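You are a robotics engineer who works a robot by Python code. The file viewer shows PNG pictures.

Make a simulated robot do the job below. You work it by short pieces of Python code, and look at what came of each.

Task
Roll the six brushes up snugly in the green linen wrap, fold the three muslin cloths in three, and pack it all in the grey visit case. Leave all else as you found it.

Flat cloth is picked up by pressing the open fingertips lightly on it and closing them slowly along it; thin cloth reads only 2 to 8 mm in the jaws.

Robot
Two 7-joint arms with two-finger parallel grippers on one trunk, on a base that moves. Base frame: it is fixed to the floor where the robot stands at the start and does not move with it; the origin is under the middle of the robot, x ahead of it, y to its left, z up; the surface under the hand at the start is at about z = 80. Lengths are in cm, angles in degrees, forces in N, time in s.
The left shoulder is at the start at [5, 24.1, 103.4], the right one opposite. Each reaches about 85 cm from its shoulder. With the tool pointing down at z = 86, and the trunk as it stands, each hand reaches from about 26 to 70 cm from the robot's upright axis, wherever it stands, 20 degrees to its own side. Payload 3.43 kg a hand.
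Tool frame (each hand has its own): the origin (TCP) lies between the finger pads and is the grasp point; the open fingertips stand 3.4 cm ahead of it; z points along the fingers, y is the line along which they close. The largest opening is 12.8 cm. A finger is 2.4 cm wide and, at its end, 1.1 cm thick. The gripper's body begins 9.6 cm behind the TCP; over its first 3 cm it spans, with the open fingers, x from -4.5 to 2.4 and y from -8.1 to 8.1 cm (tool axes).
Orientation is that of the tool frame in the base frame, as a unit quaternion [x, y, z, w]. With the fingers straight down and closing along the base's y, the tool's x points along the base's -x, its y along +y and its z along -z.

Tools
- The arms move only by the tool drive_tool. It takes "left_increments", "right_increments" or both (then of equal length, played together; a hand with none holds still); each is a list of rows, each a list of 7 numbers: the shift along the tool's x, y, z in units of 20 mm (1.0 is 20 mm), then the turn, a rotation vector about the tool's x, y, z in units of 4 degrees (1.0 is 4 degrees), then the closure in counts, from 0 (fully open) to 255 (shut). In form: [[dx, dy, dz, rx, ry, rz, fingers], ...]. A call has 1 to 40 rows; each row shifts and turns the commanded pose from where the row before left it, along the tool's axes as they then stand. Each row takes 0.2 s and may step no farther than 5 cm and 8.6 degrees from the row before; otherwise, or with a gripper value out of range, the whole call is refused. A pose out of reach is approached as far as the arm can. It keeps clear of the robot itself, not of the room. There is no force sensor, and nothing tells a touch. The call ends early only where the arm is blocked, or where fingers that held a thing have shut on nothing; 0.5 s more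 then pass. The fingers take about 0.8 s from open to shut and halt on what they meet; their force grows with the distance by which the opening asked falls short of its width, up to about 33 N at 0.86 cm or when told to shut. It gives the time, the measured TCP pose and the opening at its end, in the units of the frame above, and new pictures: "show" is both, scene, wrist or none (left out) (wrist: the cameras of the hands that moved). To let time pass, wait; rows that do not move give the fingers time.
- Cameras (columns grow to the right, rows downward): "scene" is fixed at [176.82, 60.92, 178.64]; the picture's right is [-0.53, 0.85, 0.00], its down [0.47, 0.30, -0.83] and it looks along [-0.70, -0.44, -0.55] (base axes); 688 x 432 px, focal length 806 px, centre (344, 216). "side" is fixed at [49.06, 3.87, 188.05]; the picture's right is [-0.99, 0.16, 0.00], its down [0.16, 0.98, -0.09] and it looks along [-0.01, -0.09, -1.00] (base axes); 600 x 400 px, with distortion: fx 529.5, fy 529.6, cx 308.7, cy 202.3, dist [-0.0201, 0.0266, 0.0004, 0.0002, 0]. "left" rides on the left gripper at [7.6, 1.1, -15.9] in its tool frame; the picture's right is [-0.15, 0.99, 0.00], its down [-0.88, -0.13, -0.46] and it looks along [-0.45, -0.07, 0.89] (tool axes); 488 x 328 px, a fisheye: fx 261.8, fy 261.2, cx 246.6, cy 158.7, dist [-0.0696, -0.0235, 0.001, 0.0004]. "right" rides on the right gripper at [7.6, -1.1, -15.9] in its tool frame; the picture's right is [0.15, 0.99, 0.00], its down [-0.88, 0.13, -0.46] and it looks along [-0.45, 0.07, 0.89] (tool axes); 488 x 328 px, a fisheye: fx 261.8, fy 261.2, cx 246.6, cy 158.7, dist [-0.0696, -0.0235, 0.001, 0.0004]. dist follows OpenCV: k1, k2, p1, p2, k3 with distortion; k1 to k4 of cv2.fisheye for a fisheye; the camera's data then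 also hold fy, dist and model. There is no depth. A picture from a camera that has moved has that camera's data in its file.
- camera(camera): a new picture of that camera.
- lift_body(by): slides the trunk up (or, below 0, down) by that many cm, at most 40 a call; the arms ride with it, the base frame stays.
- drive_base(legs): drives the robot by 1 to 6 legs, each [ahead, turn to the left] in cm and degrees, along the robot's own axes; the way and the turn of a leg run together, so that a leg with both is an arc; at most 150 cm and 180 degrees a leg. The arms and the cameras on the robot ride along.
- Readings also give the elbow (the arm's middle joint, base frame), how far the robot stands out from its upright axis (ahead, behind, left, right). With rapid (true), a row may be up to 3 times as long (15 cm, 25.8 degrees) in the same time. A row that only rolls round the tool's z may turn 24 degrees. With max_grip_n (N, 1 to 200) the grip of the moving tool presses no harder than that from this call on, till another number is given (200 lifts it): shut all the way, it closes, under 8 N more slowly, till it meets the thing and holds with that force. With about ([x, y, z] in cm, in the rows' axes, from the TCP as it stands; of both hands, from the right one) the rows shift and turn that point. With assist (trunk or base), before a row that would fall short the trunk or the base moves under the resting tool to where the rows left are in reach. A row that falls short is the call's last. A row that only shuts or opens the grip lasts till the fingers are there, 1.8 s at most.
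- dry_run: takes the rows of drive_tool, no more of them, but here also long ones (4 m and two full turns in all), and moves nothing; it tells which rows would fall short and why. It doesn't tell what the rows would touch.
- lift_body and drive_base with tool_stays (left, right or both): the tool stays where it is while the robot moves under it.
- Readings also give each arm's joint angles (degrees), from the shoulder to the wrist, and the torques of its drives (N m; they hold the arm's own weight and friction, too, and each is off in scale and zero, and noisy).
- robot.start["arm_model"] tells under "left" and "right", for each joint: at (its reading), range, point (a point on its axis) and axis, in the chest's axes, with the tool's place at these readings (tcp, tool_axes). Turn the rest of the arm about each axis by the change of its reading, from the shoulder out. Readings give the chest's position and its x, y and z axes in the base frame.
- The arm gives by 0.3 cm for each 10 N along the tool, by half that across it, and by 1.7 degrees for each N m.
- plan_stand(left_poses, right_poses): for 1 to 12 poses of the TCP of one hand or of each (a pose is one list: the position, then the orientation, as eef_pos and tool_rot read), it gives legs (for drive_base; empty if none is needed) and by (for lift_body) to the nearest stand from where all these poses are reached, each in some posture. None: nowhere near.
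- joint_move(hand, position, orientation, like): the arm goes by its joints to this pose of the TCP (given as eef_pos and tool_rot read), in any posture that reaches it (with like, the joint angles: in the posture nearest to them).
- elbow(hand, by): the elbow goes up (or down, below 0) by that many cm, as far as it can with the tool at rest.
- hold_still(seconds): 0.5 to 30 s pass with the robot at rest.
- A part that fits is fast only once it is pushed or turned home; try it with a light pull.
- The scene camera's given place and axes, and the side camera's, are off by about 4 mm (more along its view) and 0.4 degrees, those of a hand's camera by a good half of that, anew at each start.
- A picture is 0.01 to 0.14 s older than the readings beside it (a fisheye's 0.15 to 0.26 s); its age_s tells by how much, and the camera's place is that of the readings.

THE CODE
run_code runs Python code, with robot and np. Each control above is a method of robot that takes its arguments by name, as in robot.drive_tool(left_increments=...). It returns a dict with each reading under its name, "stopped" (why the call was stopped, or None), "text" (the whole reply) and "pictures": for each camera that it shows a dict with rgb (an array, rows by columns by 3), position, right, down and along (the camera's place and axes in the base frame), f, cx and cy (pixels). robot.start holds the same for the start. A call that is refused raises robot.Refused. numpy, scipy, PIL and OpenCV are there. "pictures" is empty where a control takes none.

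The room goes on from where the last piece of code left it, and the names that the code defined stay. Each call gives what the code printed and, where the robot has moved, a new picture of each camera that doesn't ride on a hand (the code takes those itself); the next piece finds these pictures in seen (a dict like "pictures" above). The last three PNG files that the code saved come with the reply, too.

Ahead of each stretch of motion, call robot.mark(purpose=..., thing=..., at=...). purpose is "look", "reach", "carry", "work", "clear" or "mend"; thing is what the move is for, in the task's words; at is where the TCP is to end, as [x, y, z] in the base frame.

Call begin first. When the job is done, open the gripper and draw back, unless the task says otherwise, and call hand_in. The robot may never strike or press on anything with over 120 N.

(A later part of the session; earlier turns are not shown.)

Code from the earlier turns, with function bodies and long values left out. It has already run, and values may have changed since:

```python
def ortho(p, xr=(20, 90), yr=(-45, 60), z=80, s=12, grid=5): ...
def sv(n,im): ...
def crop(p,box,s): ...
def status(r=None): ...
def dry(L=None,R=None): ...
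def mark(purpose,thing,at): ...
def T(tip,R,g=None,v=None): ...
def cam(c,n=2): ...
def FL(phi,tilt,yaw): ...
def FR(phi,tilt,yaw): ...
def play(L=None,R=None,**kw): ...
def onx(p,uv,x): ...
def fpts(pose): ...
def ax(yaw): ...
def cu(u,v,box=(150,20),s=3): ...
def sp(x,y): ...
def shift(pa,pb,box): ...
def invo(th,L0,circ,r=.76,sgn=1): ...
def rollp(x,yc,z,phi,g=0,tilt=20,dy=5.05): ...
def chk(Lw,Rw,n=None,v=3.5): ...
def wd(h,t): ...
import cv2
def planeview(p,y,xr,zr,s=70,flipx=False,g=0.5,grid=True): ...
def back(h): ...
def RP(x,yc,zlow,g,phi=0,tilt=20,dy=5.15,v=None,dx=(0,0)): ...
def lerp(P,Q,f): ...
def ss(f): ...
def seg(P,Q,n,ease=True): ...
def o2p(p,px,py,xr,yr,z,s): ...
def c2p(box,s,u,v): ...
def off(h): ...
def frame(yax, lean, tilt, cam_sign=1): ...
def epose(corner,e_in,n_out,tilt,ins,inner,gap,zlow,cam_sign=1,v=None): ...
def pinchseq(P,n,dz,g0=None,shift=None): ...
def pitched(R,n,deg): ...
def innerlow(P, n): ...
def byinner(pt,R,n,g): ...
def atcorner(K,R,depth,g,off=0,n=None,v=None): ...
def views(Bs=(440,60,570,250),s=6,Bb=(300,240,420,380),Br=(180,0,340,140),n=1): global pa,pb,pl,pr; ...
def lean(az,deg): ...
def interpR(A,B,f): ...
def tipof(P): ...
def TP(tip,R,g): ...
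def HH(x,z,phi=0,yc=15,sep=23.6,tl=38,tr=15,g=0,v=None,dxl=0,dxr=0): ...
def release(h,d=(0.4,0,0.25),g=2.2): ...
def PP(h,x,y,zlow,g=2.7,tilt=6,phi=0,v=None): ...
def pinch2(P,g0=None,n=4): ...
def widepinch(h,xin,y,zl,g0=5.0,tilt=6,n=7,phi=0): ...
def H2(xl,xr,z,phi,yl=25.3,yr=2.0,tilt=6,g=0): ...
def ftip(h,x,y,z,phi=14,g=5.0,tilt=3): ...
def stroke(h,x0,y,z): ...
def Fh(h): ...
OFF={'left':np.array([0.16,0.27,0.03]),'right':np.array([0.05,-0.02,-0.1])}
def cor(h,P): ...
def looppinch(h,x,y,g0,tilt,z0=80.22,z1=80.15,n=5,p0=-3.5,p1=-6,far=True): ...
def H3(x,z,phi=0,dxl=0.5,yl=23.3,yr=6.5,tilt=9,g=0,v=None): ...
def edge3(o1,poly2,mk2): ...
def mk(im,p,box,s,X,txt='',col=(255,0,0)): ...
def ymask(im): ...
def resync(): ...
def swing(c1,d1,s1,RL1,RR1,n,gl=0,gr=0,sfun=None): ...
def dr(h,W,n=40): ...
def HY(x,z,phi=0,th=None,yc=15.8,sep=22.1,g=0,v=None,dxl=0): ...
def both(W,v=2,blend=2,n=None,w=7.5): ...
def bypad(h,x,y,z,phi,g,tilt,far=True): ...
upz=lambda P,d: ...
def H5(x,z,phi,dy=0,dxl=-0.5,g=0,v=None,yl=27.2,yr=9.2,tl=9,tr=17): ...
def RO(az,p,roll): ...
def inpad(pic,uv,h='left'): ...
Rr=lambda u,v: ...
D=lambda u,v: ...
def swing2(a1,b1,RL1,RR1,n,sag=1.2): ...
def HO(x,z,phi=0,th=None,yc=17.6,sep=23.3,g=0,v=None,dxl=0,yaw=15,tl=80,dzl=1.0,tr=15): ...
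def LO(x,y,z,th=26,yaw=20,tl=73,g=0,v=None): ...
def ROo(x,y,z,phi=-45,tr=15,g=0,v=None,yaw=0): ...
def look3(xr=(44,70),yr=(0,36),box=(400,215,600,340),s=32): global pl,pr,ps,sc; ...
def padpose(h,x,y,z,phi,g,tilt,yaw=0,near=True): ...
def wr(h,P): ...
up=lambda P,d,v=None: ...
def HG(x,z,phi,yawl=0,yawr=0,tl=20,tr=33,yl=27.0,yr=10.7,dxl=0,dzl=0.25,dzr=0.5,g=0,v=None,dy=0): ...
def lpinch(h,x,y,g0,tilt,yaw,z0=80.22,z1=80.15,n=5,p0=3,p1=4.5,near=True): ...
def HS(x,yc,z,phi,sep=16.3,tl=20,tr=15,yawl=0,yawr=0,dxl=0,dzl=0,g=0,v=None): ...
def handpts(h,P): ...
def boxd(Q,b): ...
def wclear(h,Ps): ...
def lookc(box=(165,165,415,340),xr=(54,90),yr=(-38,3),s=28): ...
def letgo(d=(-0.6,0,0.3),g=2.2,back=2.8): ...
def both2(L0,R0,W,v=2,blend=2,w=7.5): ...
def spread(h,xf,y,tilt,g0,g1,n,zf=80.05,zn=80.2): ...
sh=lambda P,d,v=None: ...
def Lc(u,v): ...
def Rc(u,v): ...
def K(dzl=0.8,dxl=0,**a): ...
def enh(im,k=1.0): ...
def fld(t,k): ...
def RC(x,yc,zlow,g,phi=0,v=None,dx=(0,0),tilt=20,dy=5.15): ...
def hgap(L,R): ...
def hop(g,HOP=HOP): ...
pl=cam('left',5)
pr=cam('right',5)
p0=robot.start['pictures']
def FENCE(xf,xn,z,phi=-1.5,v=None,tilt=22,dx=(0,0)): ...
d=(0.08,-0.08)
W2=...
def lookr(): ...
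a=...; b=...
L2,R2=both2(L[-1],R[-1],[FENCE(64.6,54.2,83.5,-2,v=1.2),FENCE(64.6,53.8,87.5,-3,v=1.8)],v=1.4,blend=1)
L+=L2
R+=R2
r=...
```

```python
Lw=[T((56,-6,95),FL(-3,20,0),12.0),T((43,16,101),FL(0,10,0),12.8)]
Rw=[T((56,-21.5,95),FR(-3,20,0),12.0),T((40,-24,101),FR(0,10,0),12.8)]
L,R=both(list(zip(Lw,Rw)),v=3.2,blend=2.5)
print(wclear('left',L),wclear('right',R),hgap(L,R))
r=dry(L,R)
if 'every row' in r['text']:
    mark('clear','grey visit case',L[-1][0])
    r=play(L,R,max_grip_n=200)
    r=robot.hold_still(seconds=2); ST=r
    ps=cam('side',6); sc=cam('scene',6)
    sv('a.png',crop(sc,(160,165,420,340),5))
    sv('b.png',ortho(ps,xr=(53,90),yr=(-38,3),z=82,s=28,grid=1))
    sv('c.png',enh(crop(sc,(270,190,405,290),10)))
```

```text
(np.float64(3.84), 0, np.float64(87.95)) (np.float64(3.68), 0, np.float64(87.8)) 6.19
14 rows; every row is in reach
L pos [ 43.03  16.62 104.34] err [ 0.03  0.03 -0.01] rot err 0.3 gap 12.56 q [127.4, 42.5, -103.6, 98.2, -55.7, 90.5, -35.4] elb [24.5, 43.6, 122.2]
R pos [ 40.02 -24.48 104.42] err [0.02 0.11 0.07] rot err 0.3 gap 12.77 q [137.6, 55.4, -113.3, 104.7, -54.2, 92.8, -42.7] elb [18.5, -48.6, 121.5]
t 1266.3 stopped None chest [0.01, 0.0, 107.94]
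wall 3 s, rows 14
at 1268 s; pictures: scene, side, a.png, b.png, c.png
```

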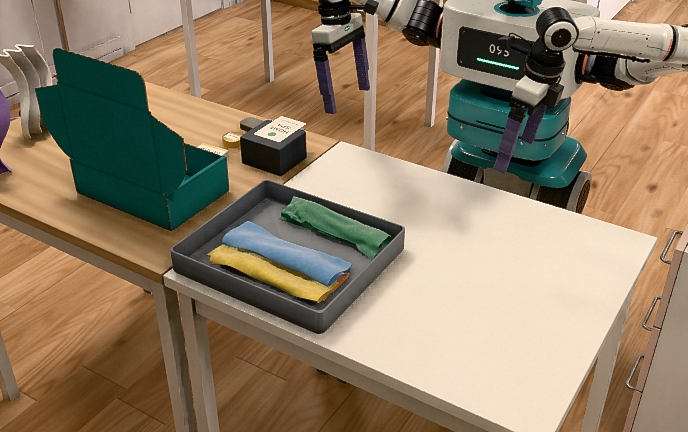

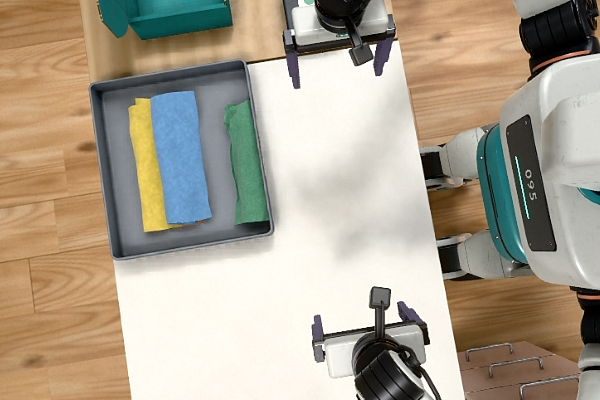

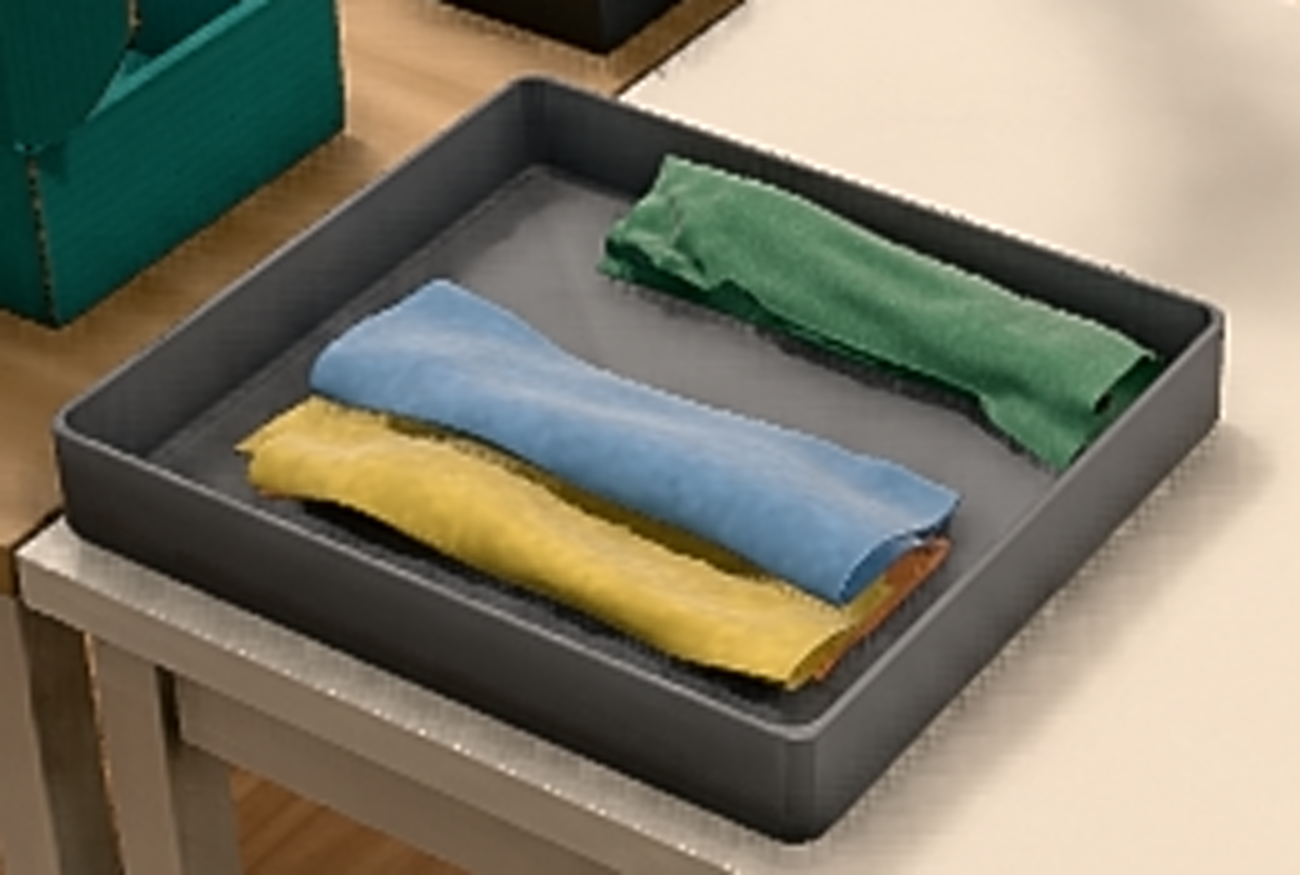

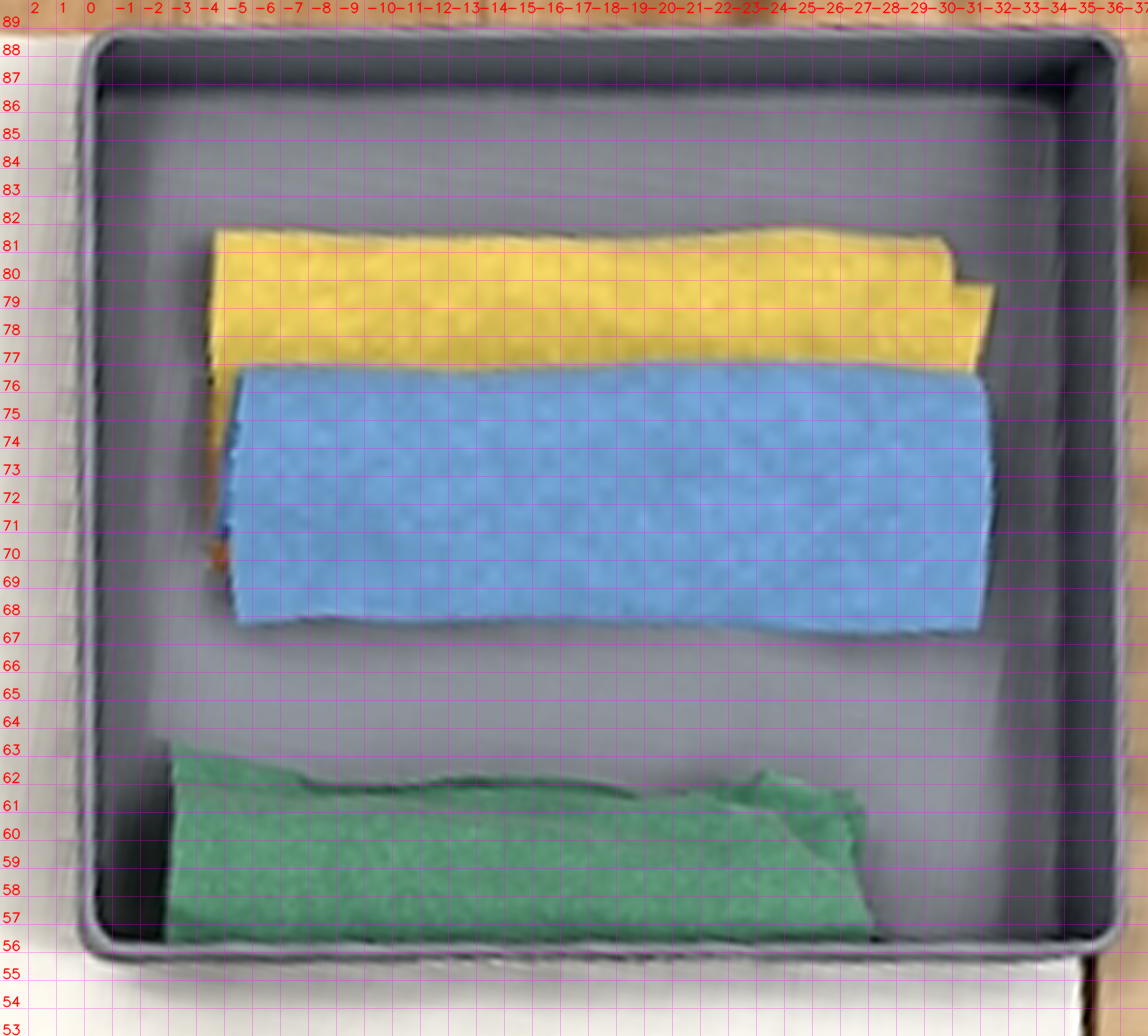

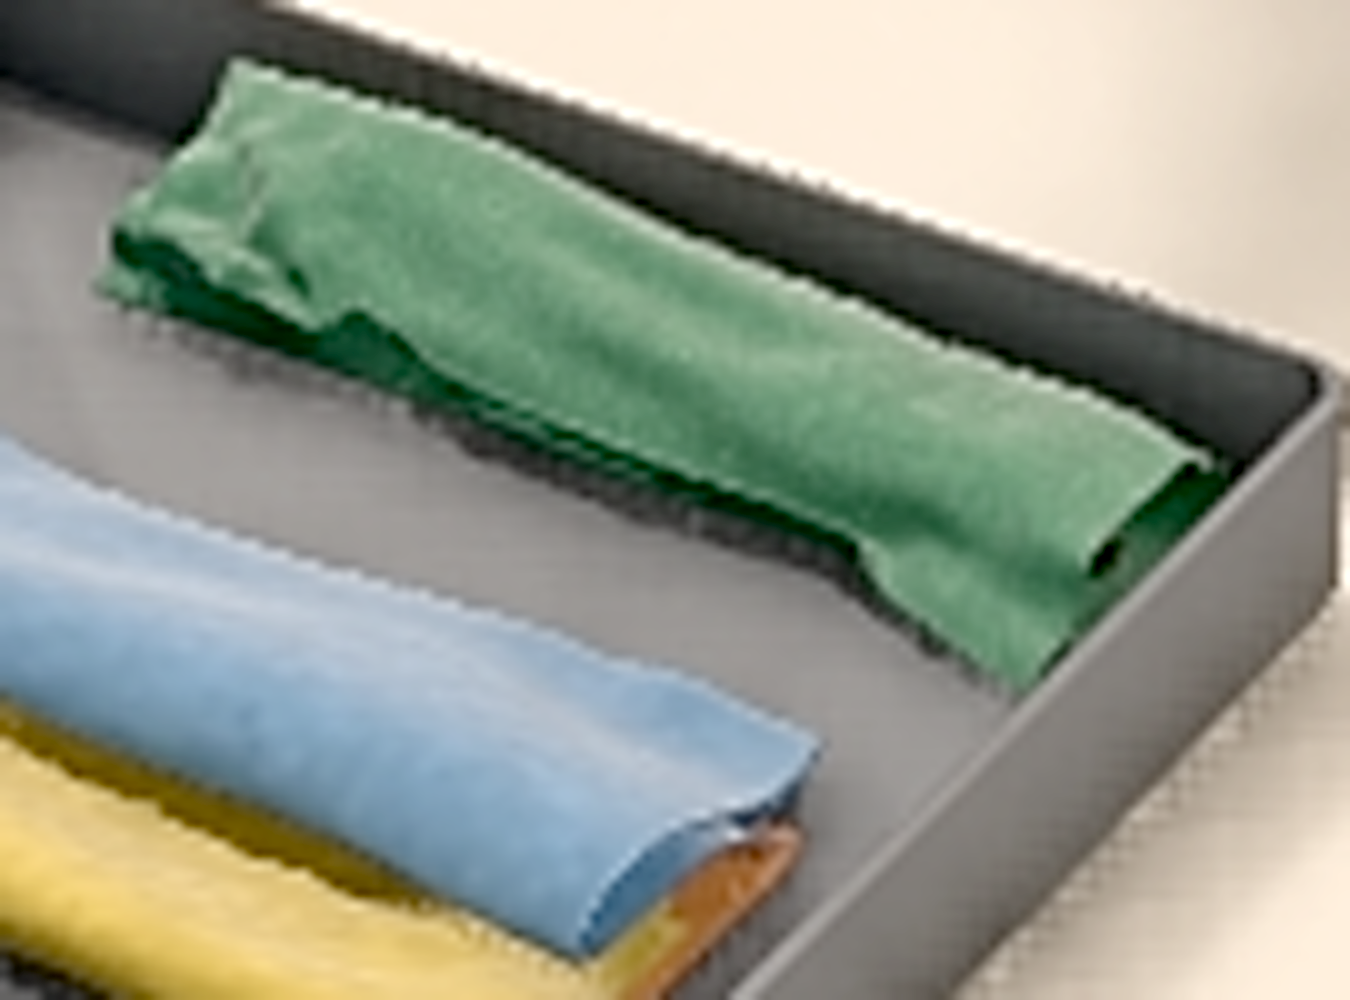

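```python
B=(270,190,405,290)
for uv in [(235,62),(480,130),(800,280),(1100,405)]:
    print('roll top',[np.round(onx(sc,c2p(B,10,*uv),x),1) for x in (56.5,57.2)])
B=(160,165,420,340)
for uv,xs in [((440,282),(67.5,68)),((640,385),(67.7,68.2)),((870,455),(67.7,68.2)),((620,410),(72.5,73.5)),((420,360),(72.5,73.5))]:
    print('blue top',[np.round(onx(sc,c2p(B,5,*uv),x),1) for x in xs])
a=p0['scene']['rgb'].astype(float); b=sc['rgb'].astype(float); a*=b.mean()/a.mean()
sv('a.png',np.vstack([p0['scene']['rgb'],sc['rgb'],np.clip(np.abs(a-b)*3,0,255).astype(np.uint8)]))
```

```text
roll top [array([ 56.5, -27.7,  84. ]), array([ 57.2, -27.1,  84.6])]
roll top [array([ 56.5, -21.2,  84.5]), array([ 57.2, -20.7,  85. ])]
roll top [array([ 56.5, -13.1,  83.5]), array([ 57.2, -12.6,  84. ])]
roll top [array([56.5, -5.7, 83. ]), array([57.2, -5.3, 83.5])]
blue top [array([ 67.5, -31.9,  82.1]), array([ 68. , -31.4,  82.6])]
blue top [array([ 67.7, -21.3,  80.9]), array([ 68.2, -20.9,  81.3])]
blue top [array([67.7, -9.9, 81.7]), array([68.2, -9.6, 82.2])]
blue top [array([ 72.5, -18.8,  83.5]), array([ 73.5, -18. ,  84.4])]
blue top [array([ 72.5, -29. ,  82.1]), array([ 73.5, -28.2,  83. ])]
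at 1268 s; pictures: a.png
```

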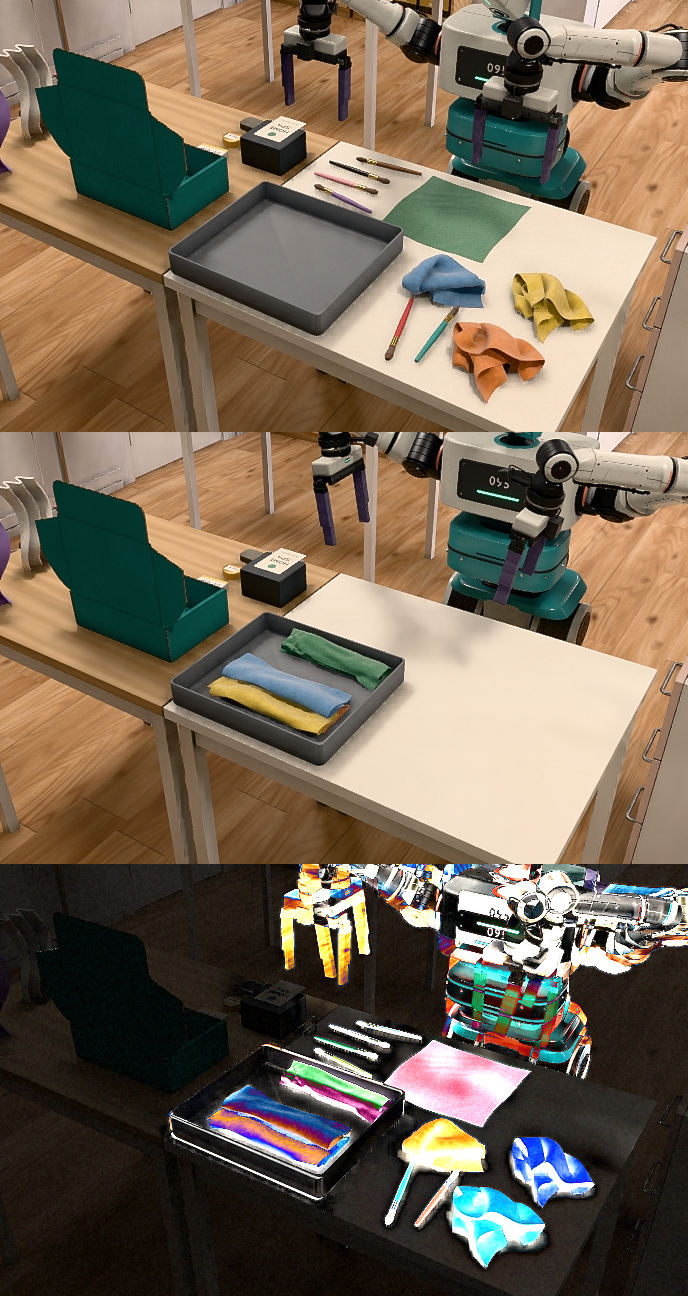

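Request:
hand_in()

```text
Handed in.
```

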